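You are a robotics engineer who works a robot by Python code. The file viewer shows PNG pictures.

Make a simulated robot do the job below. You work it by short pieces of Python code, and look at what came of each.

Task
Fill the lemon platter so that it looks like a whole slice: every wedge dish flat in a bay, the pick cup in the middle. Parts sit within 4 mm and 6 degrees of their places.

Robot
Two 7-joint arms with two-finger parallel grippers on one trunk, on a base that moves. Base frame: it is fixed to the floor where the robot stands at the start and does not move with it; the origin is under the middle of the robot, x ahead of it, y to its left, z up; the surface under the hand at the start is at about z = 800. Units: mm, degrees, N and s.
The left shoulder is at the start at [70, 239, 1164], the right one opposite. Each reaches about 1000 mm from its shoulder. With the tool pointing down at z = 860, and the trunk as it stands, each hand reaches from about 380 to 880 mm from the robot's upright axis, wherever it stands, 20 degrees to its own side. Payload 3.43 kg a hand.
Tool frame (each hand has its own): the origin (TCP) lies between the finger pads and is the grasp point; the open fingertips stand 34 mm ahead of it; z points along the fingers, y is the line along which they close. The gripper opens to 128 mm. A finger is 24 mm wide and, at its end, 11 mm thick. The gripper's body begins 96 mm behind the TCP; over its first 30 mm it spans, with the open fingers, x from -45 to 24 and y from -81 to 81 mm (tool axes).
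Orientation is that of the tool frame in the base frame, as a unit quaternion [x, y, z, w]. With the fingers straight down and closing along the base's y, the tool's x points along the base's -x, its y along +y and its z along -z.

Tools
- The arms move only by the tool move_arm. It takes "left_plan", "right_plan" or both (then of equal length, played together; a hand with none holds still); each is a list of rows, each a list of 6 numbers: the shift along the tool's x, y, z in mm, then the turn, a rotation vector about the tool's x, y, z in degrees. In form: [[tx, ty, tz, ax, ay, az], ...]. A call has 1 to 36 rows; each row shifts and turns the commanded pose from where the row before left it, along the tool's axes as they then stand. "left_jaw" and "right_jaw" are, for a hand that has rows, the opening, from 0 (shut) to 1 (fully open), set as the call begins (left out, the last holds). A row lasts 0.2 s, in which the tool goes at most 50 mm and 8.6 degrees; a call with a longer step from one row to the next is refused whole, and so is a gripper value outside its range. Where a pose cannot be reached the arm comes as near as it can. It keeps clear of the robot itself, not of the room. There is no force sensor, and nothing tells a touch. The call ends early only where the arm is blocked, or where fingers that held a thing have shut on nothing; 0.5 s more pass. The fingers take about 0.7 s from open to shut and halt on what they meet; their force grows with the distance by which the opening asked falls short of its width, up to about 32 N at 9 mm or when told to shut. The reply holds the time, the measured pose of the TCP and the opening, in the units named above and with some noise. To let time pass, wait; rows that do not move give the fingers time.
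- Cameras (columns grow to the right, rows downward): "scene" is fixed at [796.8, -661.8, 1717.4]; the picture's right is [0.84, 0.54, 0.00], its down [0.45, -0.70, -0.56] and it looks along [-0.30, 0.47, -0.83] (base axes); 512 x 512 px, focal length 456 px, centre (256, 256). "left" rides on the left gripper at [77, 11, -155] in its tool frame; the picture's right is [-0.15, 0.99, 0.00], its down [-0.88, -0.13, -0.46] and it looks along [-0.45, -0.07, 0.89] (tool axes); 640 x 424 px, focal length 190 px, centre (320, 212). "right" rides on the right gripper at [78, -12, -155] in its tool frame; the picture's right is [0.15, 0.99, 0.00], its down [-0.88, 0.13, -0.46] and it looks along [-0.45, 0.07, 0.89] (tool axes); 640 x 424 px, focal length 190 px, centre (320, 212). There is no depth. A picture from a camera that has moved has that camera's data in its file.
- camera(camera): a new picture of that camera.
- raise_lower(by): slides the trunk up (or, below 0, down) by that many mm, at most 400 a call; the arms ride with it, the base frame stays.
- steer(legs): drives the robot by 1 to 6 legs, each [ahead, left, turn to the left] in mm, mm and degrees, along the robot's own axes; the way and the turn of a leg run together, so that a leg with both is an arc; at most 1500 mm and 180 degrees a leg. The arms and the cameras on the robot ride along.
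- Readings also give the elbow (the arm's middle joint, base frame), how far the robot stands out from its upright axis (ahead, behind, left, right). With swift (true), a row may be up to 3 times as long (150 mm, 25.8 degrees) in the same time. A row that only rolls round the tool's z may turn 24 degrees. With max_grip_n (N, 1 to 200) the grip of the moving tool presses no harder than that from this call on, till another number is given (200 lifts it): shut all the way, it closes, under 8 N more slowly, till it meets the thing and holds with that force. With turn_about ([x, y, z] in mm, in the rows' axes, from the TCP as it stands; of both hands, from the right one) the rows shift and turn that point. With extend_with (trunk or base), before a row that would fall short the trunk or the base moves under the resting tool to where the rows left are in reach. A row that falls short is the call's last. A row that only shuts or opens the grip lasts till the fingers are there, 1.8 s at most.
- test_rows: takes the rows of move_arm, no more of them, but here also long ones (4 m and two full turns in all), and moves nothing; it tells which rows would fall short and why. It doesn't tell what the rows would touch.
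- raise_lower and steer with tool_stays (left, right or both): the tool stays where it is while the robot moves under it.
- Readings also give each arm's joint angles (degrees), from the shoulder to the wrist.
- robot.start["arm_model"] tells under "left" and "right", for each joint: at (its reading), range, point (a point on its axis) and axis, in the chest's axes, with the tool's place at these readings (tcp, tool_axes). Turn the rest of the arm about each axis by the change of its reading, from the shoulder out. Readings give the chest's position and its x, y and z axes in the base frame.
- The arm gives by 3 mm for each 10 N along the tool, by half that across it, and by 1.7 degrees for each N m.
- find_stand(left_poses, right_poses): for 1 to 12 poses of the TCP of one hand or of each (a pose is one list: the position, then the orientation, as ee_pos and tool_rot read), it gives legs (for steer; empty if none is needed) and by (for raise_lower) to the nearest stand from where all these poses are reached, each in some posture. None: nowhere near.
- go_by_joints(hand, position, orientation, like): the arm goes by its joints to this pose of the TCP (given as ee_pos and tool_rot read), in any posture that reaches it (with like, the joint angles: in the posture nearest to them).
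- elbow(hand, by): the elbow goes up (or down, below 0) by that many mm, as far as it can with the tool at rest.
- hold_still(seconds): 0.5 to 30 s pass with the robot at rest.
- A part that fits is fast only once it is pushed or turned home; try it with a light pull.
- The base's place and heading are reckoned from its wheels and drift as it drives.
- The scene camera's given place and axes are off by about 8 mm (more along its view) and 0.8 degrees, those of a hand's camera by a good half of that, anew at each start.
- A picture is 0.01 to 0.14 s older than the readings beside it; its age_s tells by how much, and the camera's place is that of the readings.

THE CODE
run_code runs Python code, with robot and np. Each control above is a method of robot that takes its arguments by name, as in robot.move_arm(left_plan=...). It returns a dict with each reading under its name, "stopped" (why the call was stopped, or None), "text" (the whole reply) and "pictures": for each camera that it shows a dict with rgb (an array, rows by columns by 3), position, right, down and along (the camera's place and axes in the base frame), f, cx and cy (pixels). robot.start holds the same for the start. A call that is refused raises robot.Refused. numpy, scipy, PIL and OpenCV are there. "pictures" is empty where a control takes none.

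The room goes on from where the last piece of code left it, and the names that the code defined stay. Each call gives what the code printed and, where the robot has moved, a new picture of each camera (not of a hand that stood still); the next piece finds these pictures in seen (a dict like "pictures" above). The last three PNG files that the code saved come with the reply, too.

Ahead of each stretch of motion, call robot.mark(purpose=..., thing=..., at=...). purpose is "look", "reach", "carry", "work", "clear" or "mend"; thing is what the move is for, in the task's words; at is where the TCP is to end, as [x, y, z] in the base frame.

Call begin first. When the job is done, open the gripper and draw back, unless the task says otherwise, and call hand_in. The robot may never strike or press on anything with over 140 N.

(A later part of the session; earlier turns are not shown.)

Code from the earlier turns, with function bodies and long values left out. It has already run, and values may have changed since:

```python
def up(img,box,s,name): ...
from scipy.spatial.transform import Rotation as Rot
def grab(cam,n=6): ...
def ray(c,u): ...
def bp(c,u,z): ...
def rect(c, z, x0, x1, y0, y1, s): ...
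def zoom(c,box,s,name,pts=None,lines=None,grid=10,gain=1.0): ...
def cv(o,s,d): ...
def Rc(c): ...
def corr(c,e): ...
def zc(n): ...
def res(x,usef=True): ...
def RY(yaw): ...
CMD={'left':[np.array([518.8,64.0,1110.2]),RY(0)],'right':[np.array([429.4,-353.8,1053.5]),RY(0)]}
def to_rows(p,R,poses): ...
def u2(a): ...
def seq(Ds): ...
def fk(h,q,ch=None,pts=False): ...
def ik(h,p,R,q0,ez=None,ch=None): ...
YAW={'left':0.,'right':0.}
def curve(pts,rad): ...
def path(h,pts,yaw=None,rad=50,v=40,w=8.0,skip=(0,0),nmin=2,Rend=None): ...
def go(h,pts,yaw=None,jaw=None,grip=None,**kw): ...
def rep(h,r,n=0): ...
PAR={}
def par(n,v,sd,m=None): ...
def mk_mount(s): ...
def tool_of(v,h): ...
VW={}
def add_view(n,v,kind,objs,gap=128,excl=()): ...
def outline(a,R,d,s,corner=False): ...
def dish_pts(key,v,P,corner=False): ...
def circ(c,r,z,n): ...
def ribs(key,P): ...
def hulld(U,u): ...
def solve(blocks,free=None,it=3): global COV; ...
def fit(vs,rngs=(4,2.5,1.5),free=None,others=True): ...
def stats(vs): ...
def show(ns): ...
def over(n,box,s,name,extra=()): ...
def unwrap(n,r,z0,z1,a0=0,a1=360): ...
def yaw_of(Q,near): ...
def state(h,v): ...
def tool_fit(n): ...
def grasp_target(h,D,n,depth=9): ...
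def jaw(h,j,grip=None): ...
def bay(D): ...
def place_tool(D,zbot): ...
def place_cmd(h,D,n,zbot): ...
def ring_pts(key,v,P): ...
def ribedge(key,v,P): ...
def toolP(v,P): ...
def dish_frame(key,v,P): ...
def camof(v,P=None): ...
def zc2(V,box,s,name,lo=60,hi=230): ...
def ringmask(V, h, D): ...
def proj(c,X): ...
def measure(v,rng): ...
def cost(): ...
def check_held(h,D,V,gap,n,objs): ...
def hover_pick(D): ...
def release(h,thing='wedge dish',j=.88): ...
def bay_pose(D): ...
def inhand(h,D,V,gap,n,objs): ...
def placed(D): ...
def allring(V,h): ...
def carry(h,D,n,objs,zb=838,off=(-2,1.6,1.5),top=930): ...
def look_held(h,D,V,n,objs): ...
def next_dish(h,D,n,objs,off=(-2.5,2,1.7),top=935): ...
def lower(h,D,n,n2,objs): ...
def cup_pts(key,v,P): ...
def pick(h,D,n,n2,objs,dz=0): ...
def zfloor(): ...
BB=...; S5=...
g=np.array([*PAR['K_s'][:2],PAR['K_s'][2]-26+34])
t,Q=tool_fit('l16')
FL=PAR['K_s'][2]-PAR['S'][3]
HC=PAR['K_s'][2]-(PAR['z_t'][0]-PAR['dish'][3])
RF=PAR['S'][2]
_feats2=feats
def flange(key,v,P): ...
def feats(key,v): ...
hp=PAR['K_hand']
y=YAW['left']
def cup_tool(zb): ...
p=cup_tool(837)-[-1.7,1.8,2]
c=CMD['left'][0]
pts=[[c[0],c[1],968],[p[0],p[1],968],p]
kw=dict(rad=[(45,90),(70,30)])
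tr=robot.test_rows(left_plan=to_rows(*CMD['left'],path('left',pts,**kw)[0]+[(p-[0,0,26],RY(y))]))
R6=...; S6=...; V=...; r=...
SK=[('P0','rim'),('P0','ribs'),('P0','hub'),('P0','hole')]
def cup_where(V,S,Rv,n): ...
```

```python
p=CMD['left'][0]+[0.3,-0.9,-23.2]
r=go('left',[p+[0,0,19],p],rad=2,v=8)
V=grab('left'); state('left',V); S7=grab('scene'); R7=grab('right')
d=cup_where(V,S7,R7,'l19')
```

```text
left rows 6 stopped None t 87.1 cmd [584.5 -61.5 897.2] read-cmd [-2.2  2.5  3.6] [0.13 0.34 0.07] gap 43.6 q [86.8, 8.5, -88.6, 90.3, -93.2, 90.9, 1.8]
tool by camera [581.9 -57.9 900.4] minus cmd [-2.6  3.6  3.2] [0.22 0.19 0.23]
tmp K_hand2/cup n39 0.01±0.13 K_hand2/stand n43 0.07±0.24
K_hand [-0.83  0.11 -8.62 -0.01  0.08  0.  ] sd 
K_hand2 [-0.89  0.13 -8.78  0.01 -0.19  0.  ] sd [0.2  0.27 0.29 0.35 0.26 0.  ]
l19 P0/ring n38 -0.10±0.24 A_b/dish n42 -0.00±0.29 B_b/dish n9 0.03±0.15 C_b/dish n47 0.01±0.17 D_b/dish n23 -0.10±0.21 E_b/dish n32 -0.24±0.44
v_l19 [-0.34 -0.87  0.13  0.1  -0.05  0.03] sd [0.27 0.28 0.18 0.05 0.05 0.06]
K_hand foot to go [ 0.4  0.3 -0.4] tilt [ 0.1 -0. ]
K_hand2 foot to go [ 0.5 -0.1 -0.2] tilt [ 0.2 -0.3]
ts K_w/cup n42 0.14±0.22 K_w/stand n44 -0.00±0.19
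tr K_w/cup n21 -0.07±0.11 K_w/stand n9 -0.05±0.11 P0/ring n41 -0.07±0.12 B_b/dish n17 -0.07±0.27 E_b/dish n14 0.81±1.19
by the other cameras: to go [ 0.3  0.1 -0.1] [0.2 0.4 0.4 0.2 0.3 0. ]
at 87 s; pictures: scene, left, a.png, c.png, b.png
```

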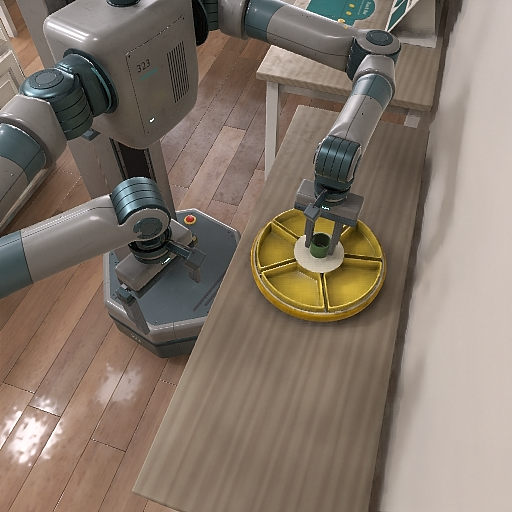

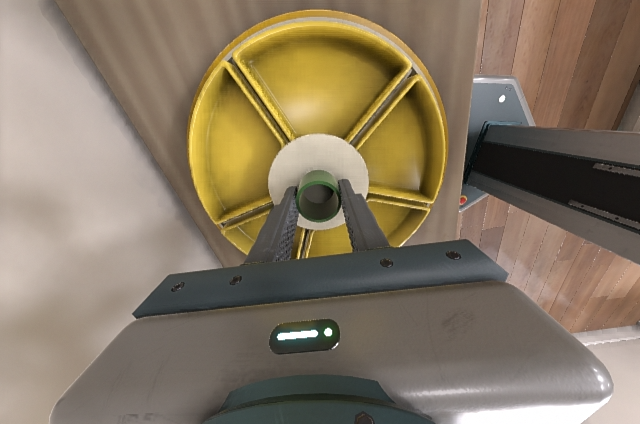

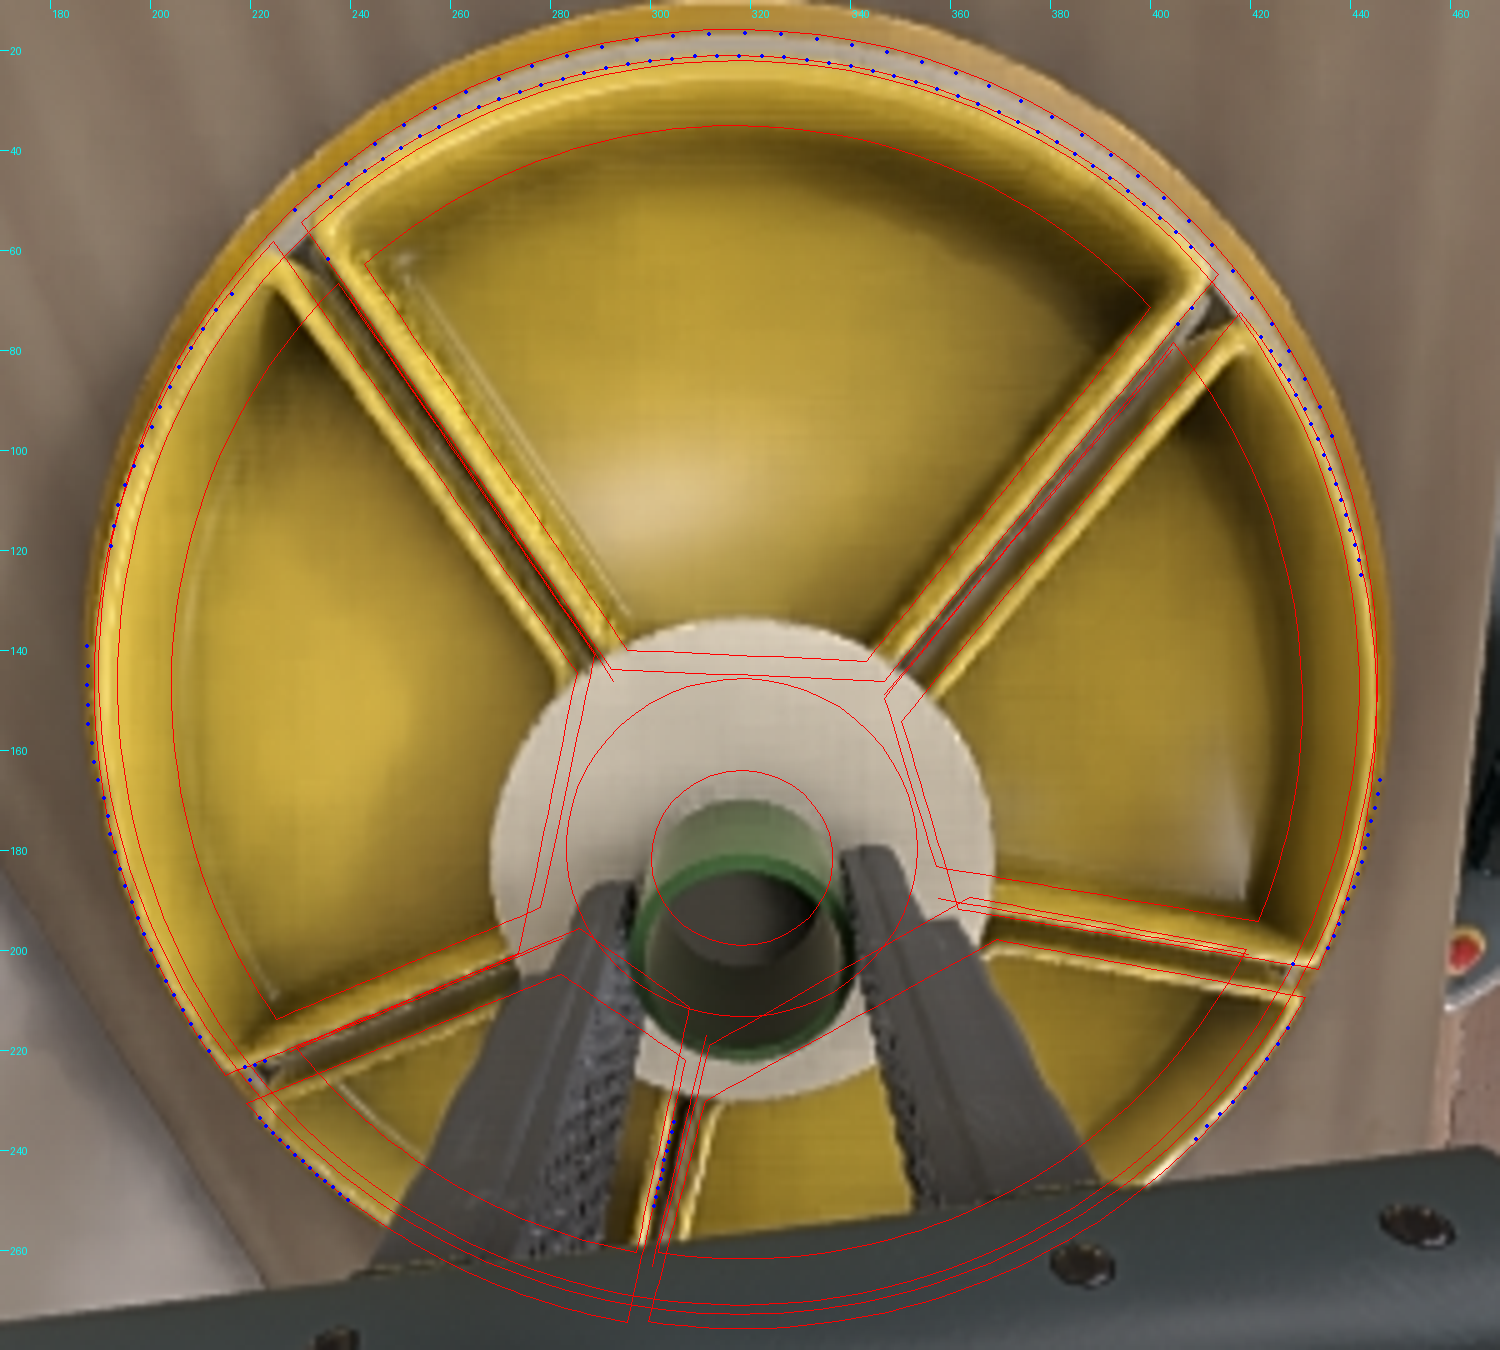

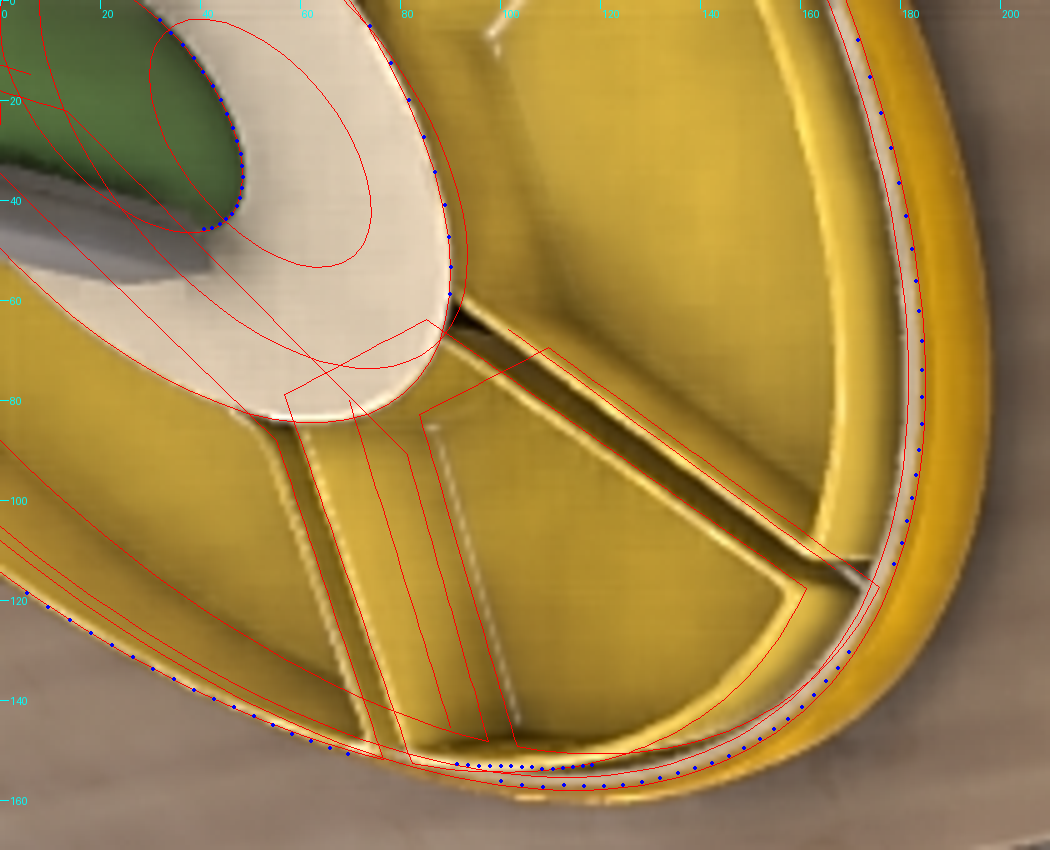

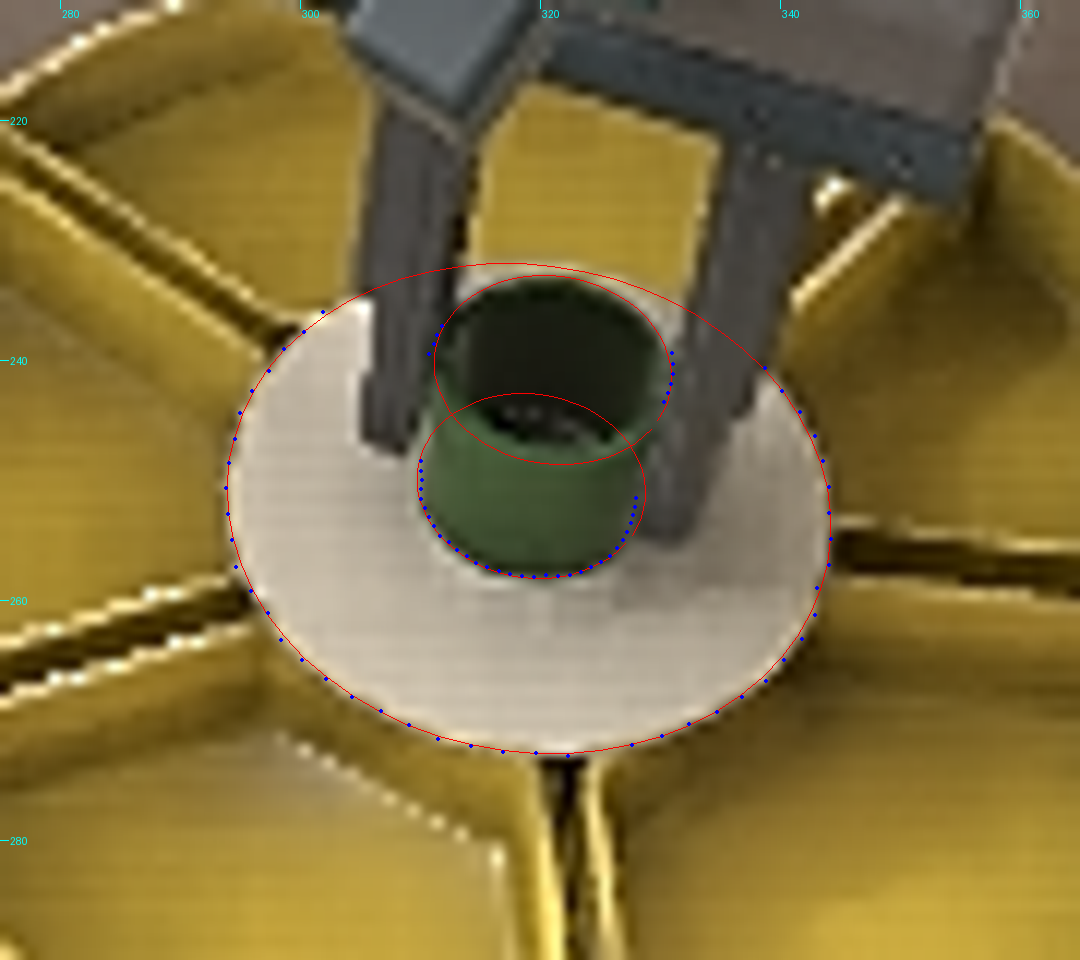

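```python
c=CMD['left'][0]; p=np.array([500,150,1050.])
robot.mark(purpose='clear',thing='pick cup',at=p.tolist())
jaw('left',.52)
r=go('left',[[c[0],c[1],1010],p],rad=[(60,80)],jaw=1)
V=grab('left'); S8=grab('scene'); R8=grab('right')
par('K_w',PAR['K_w'],[3,3,3,3,3,1e-3])
add_view('fs',S8,'scene',['K_w','P0']+BB); add_view('fl',V,'left',['K_w','P0']+BB); add_view('fr',R8,'right',['K_w','P0']+BB)
for n in ('fs','fl','fr'): VW[n]['skip']=SK
fit(['fl','fr'],(3,2,1.5),free=['v_fl','v_fr'],others=False)
over('fs',(245,195,395,330),8,'a.png')
for n in ('fs','fl','fr'): VW[n]['objs']=['K_w']
fit(['fs','fl','fr'],(3,2,2),free=['K_w'],others=False); stats(['fs','fl','fr'])
print('cup off',(PAR['K_w'][:3]-[*PAR['P0'][:2],zfloor()+HC]).round(1),'tilt',PAR['K_w'][3:5].round(1))
for D in 'ABCDE':
    xy,a=bay_pose(D); print(D,(PAR[D+'_b']-[*xy,a]).round(1))
zoom(S8,(245,195,395,330),8,'b.png')
d=dict(S8); d['rgb']=np.clip(128+2*(S8['flt']-S5['flt']),0,255).astype(np.uint8); zoom(d,(245,195,395,330),6,'c.png')
```

```text
left rows 1 stopped None t 87.6 cmd [584.5 -61.5 897.2] read-cmd [-1.9  2.7  1.7] [0.13 0.34 0.07] gap 66.3 q [86.7, 8.4, -88.7, 90.2, -93.2, 90.9, 1.8]
left rows 11 stopped None t 90.3 cmd [ 500.  150. 1050.] read-cmd [-1.6  3.   3.4] [-0.18  0.15  0.14] gap 128.0 q [100.7, 38.2, -81.4, 118.7, -75.3, 98.9, 2.5]
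fs K_w/cup n58 0.15±0.32 K_w/stand n60 0.11±0.19
fl K_w/cup n22 0.02±0.09 K_w/stand n29 -0.04±0.13
fr K_w/cup n24 -0.18±0.27 K_w/stand n28 0.08±0.25
cup off [-0.3 -0.4  0.4] tilt [ 0.4 -0.2]
A [ 0.6 -1.1 -0. ]
B [-0.2 -0.4 -0.6]
C [ 0.9 -0.3  0.3]
D [0.1 0.7 0.2]
E [0.2 0.4 0.7]
at 90 s; pictures: scene, left, a.png, b.png, c.png
```

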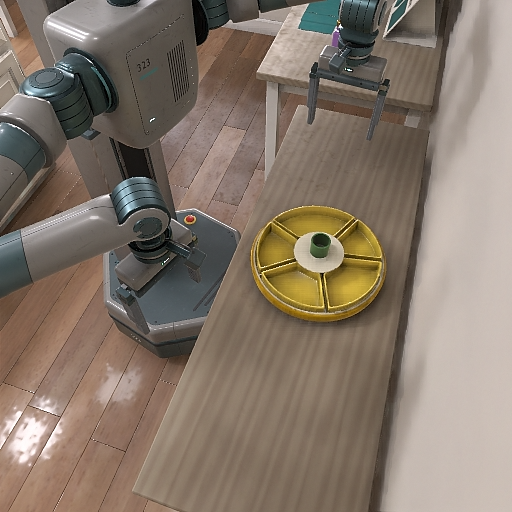

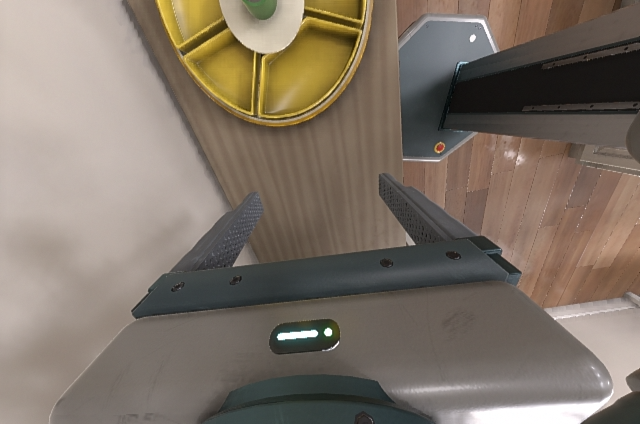

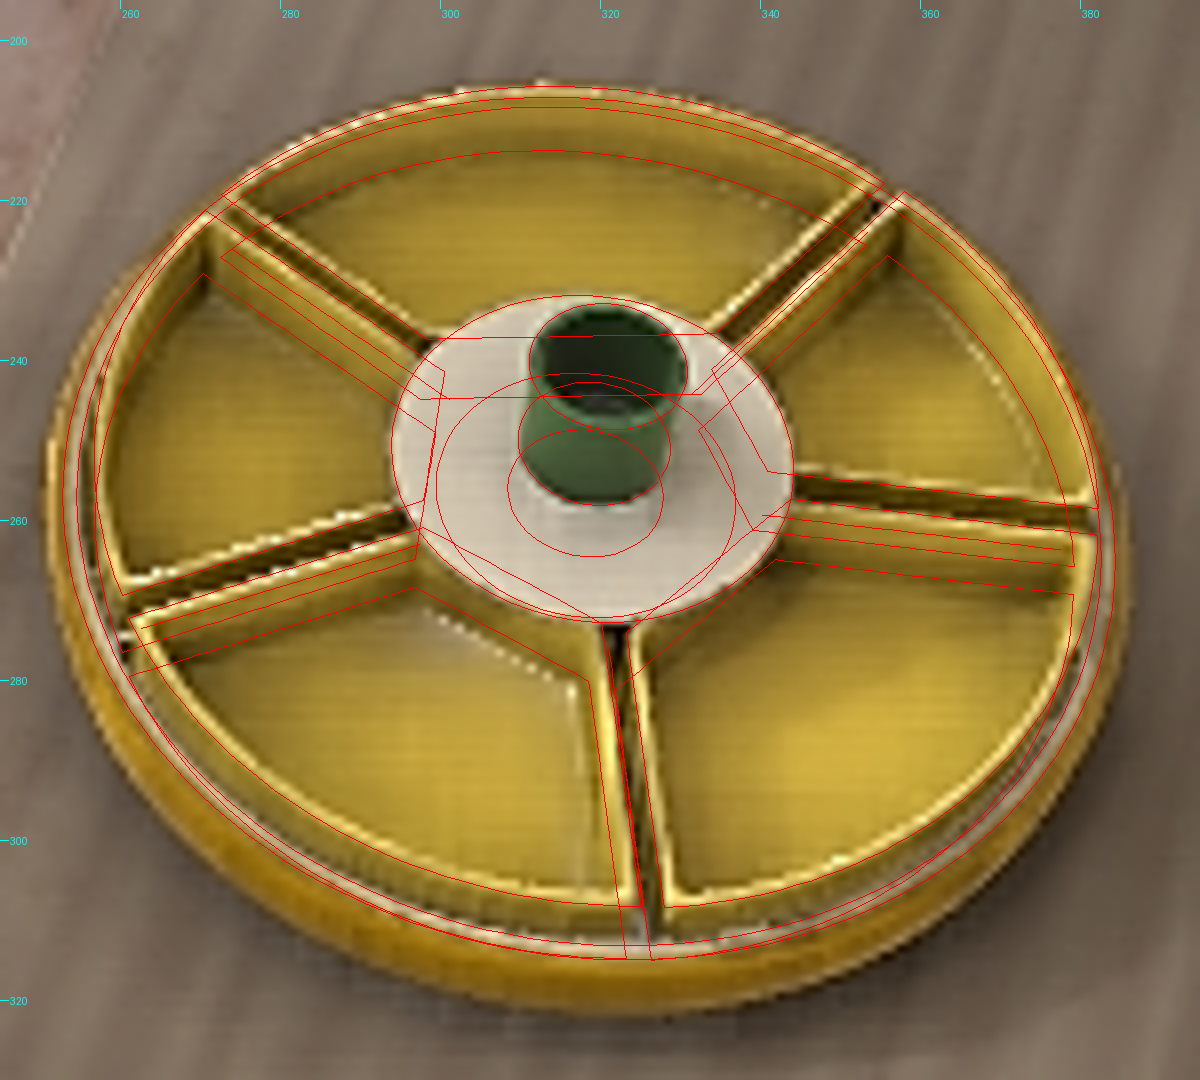

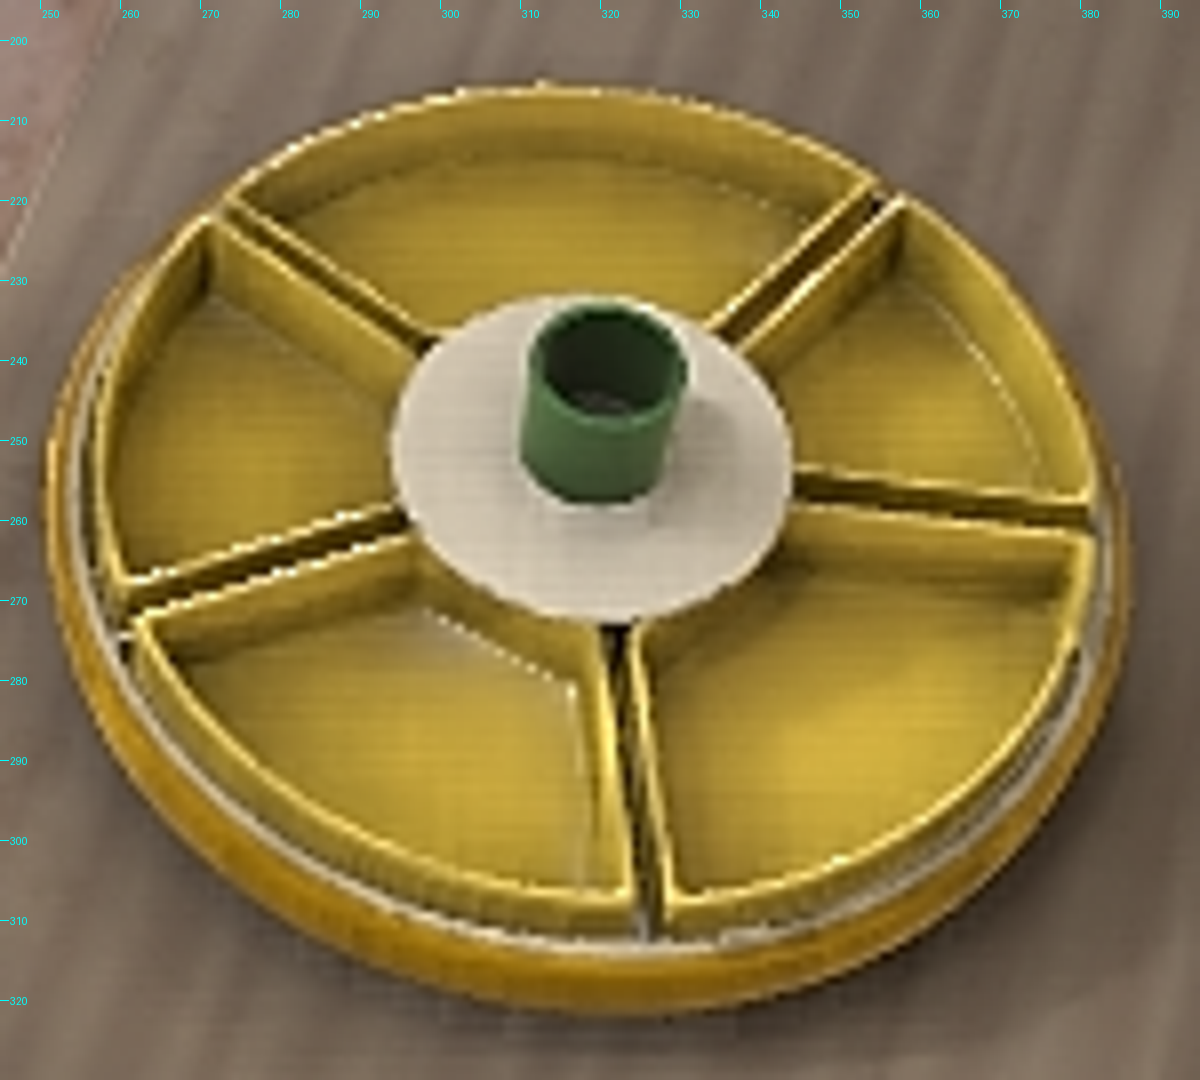

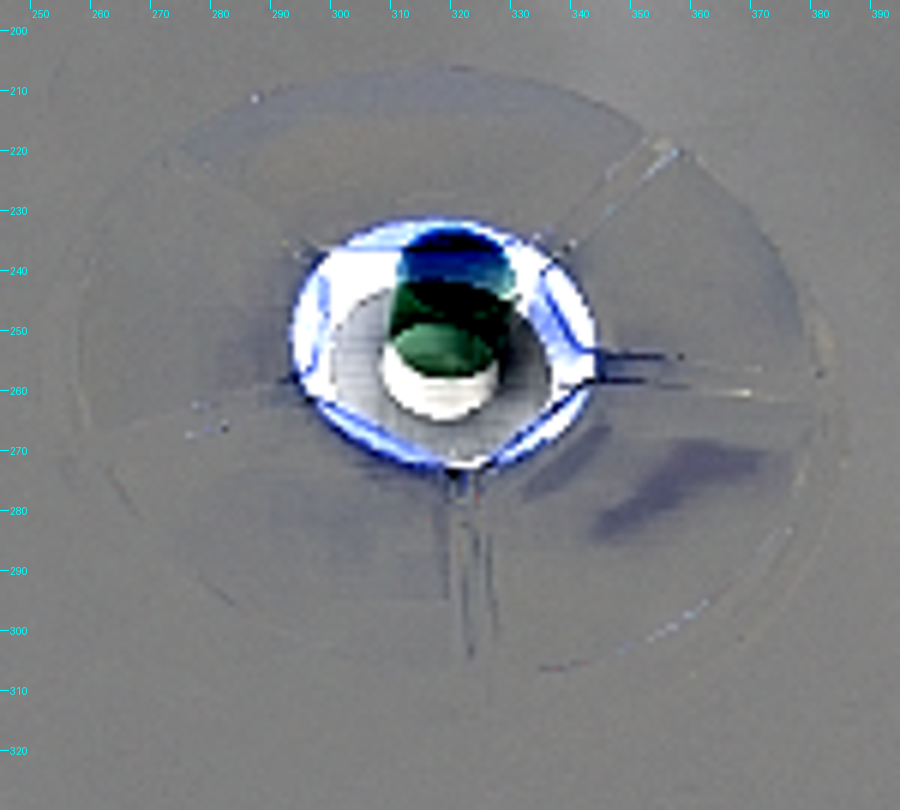

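Request:
hand_in()

```text
Handed in.
```

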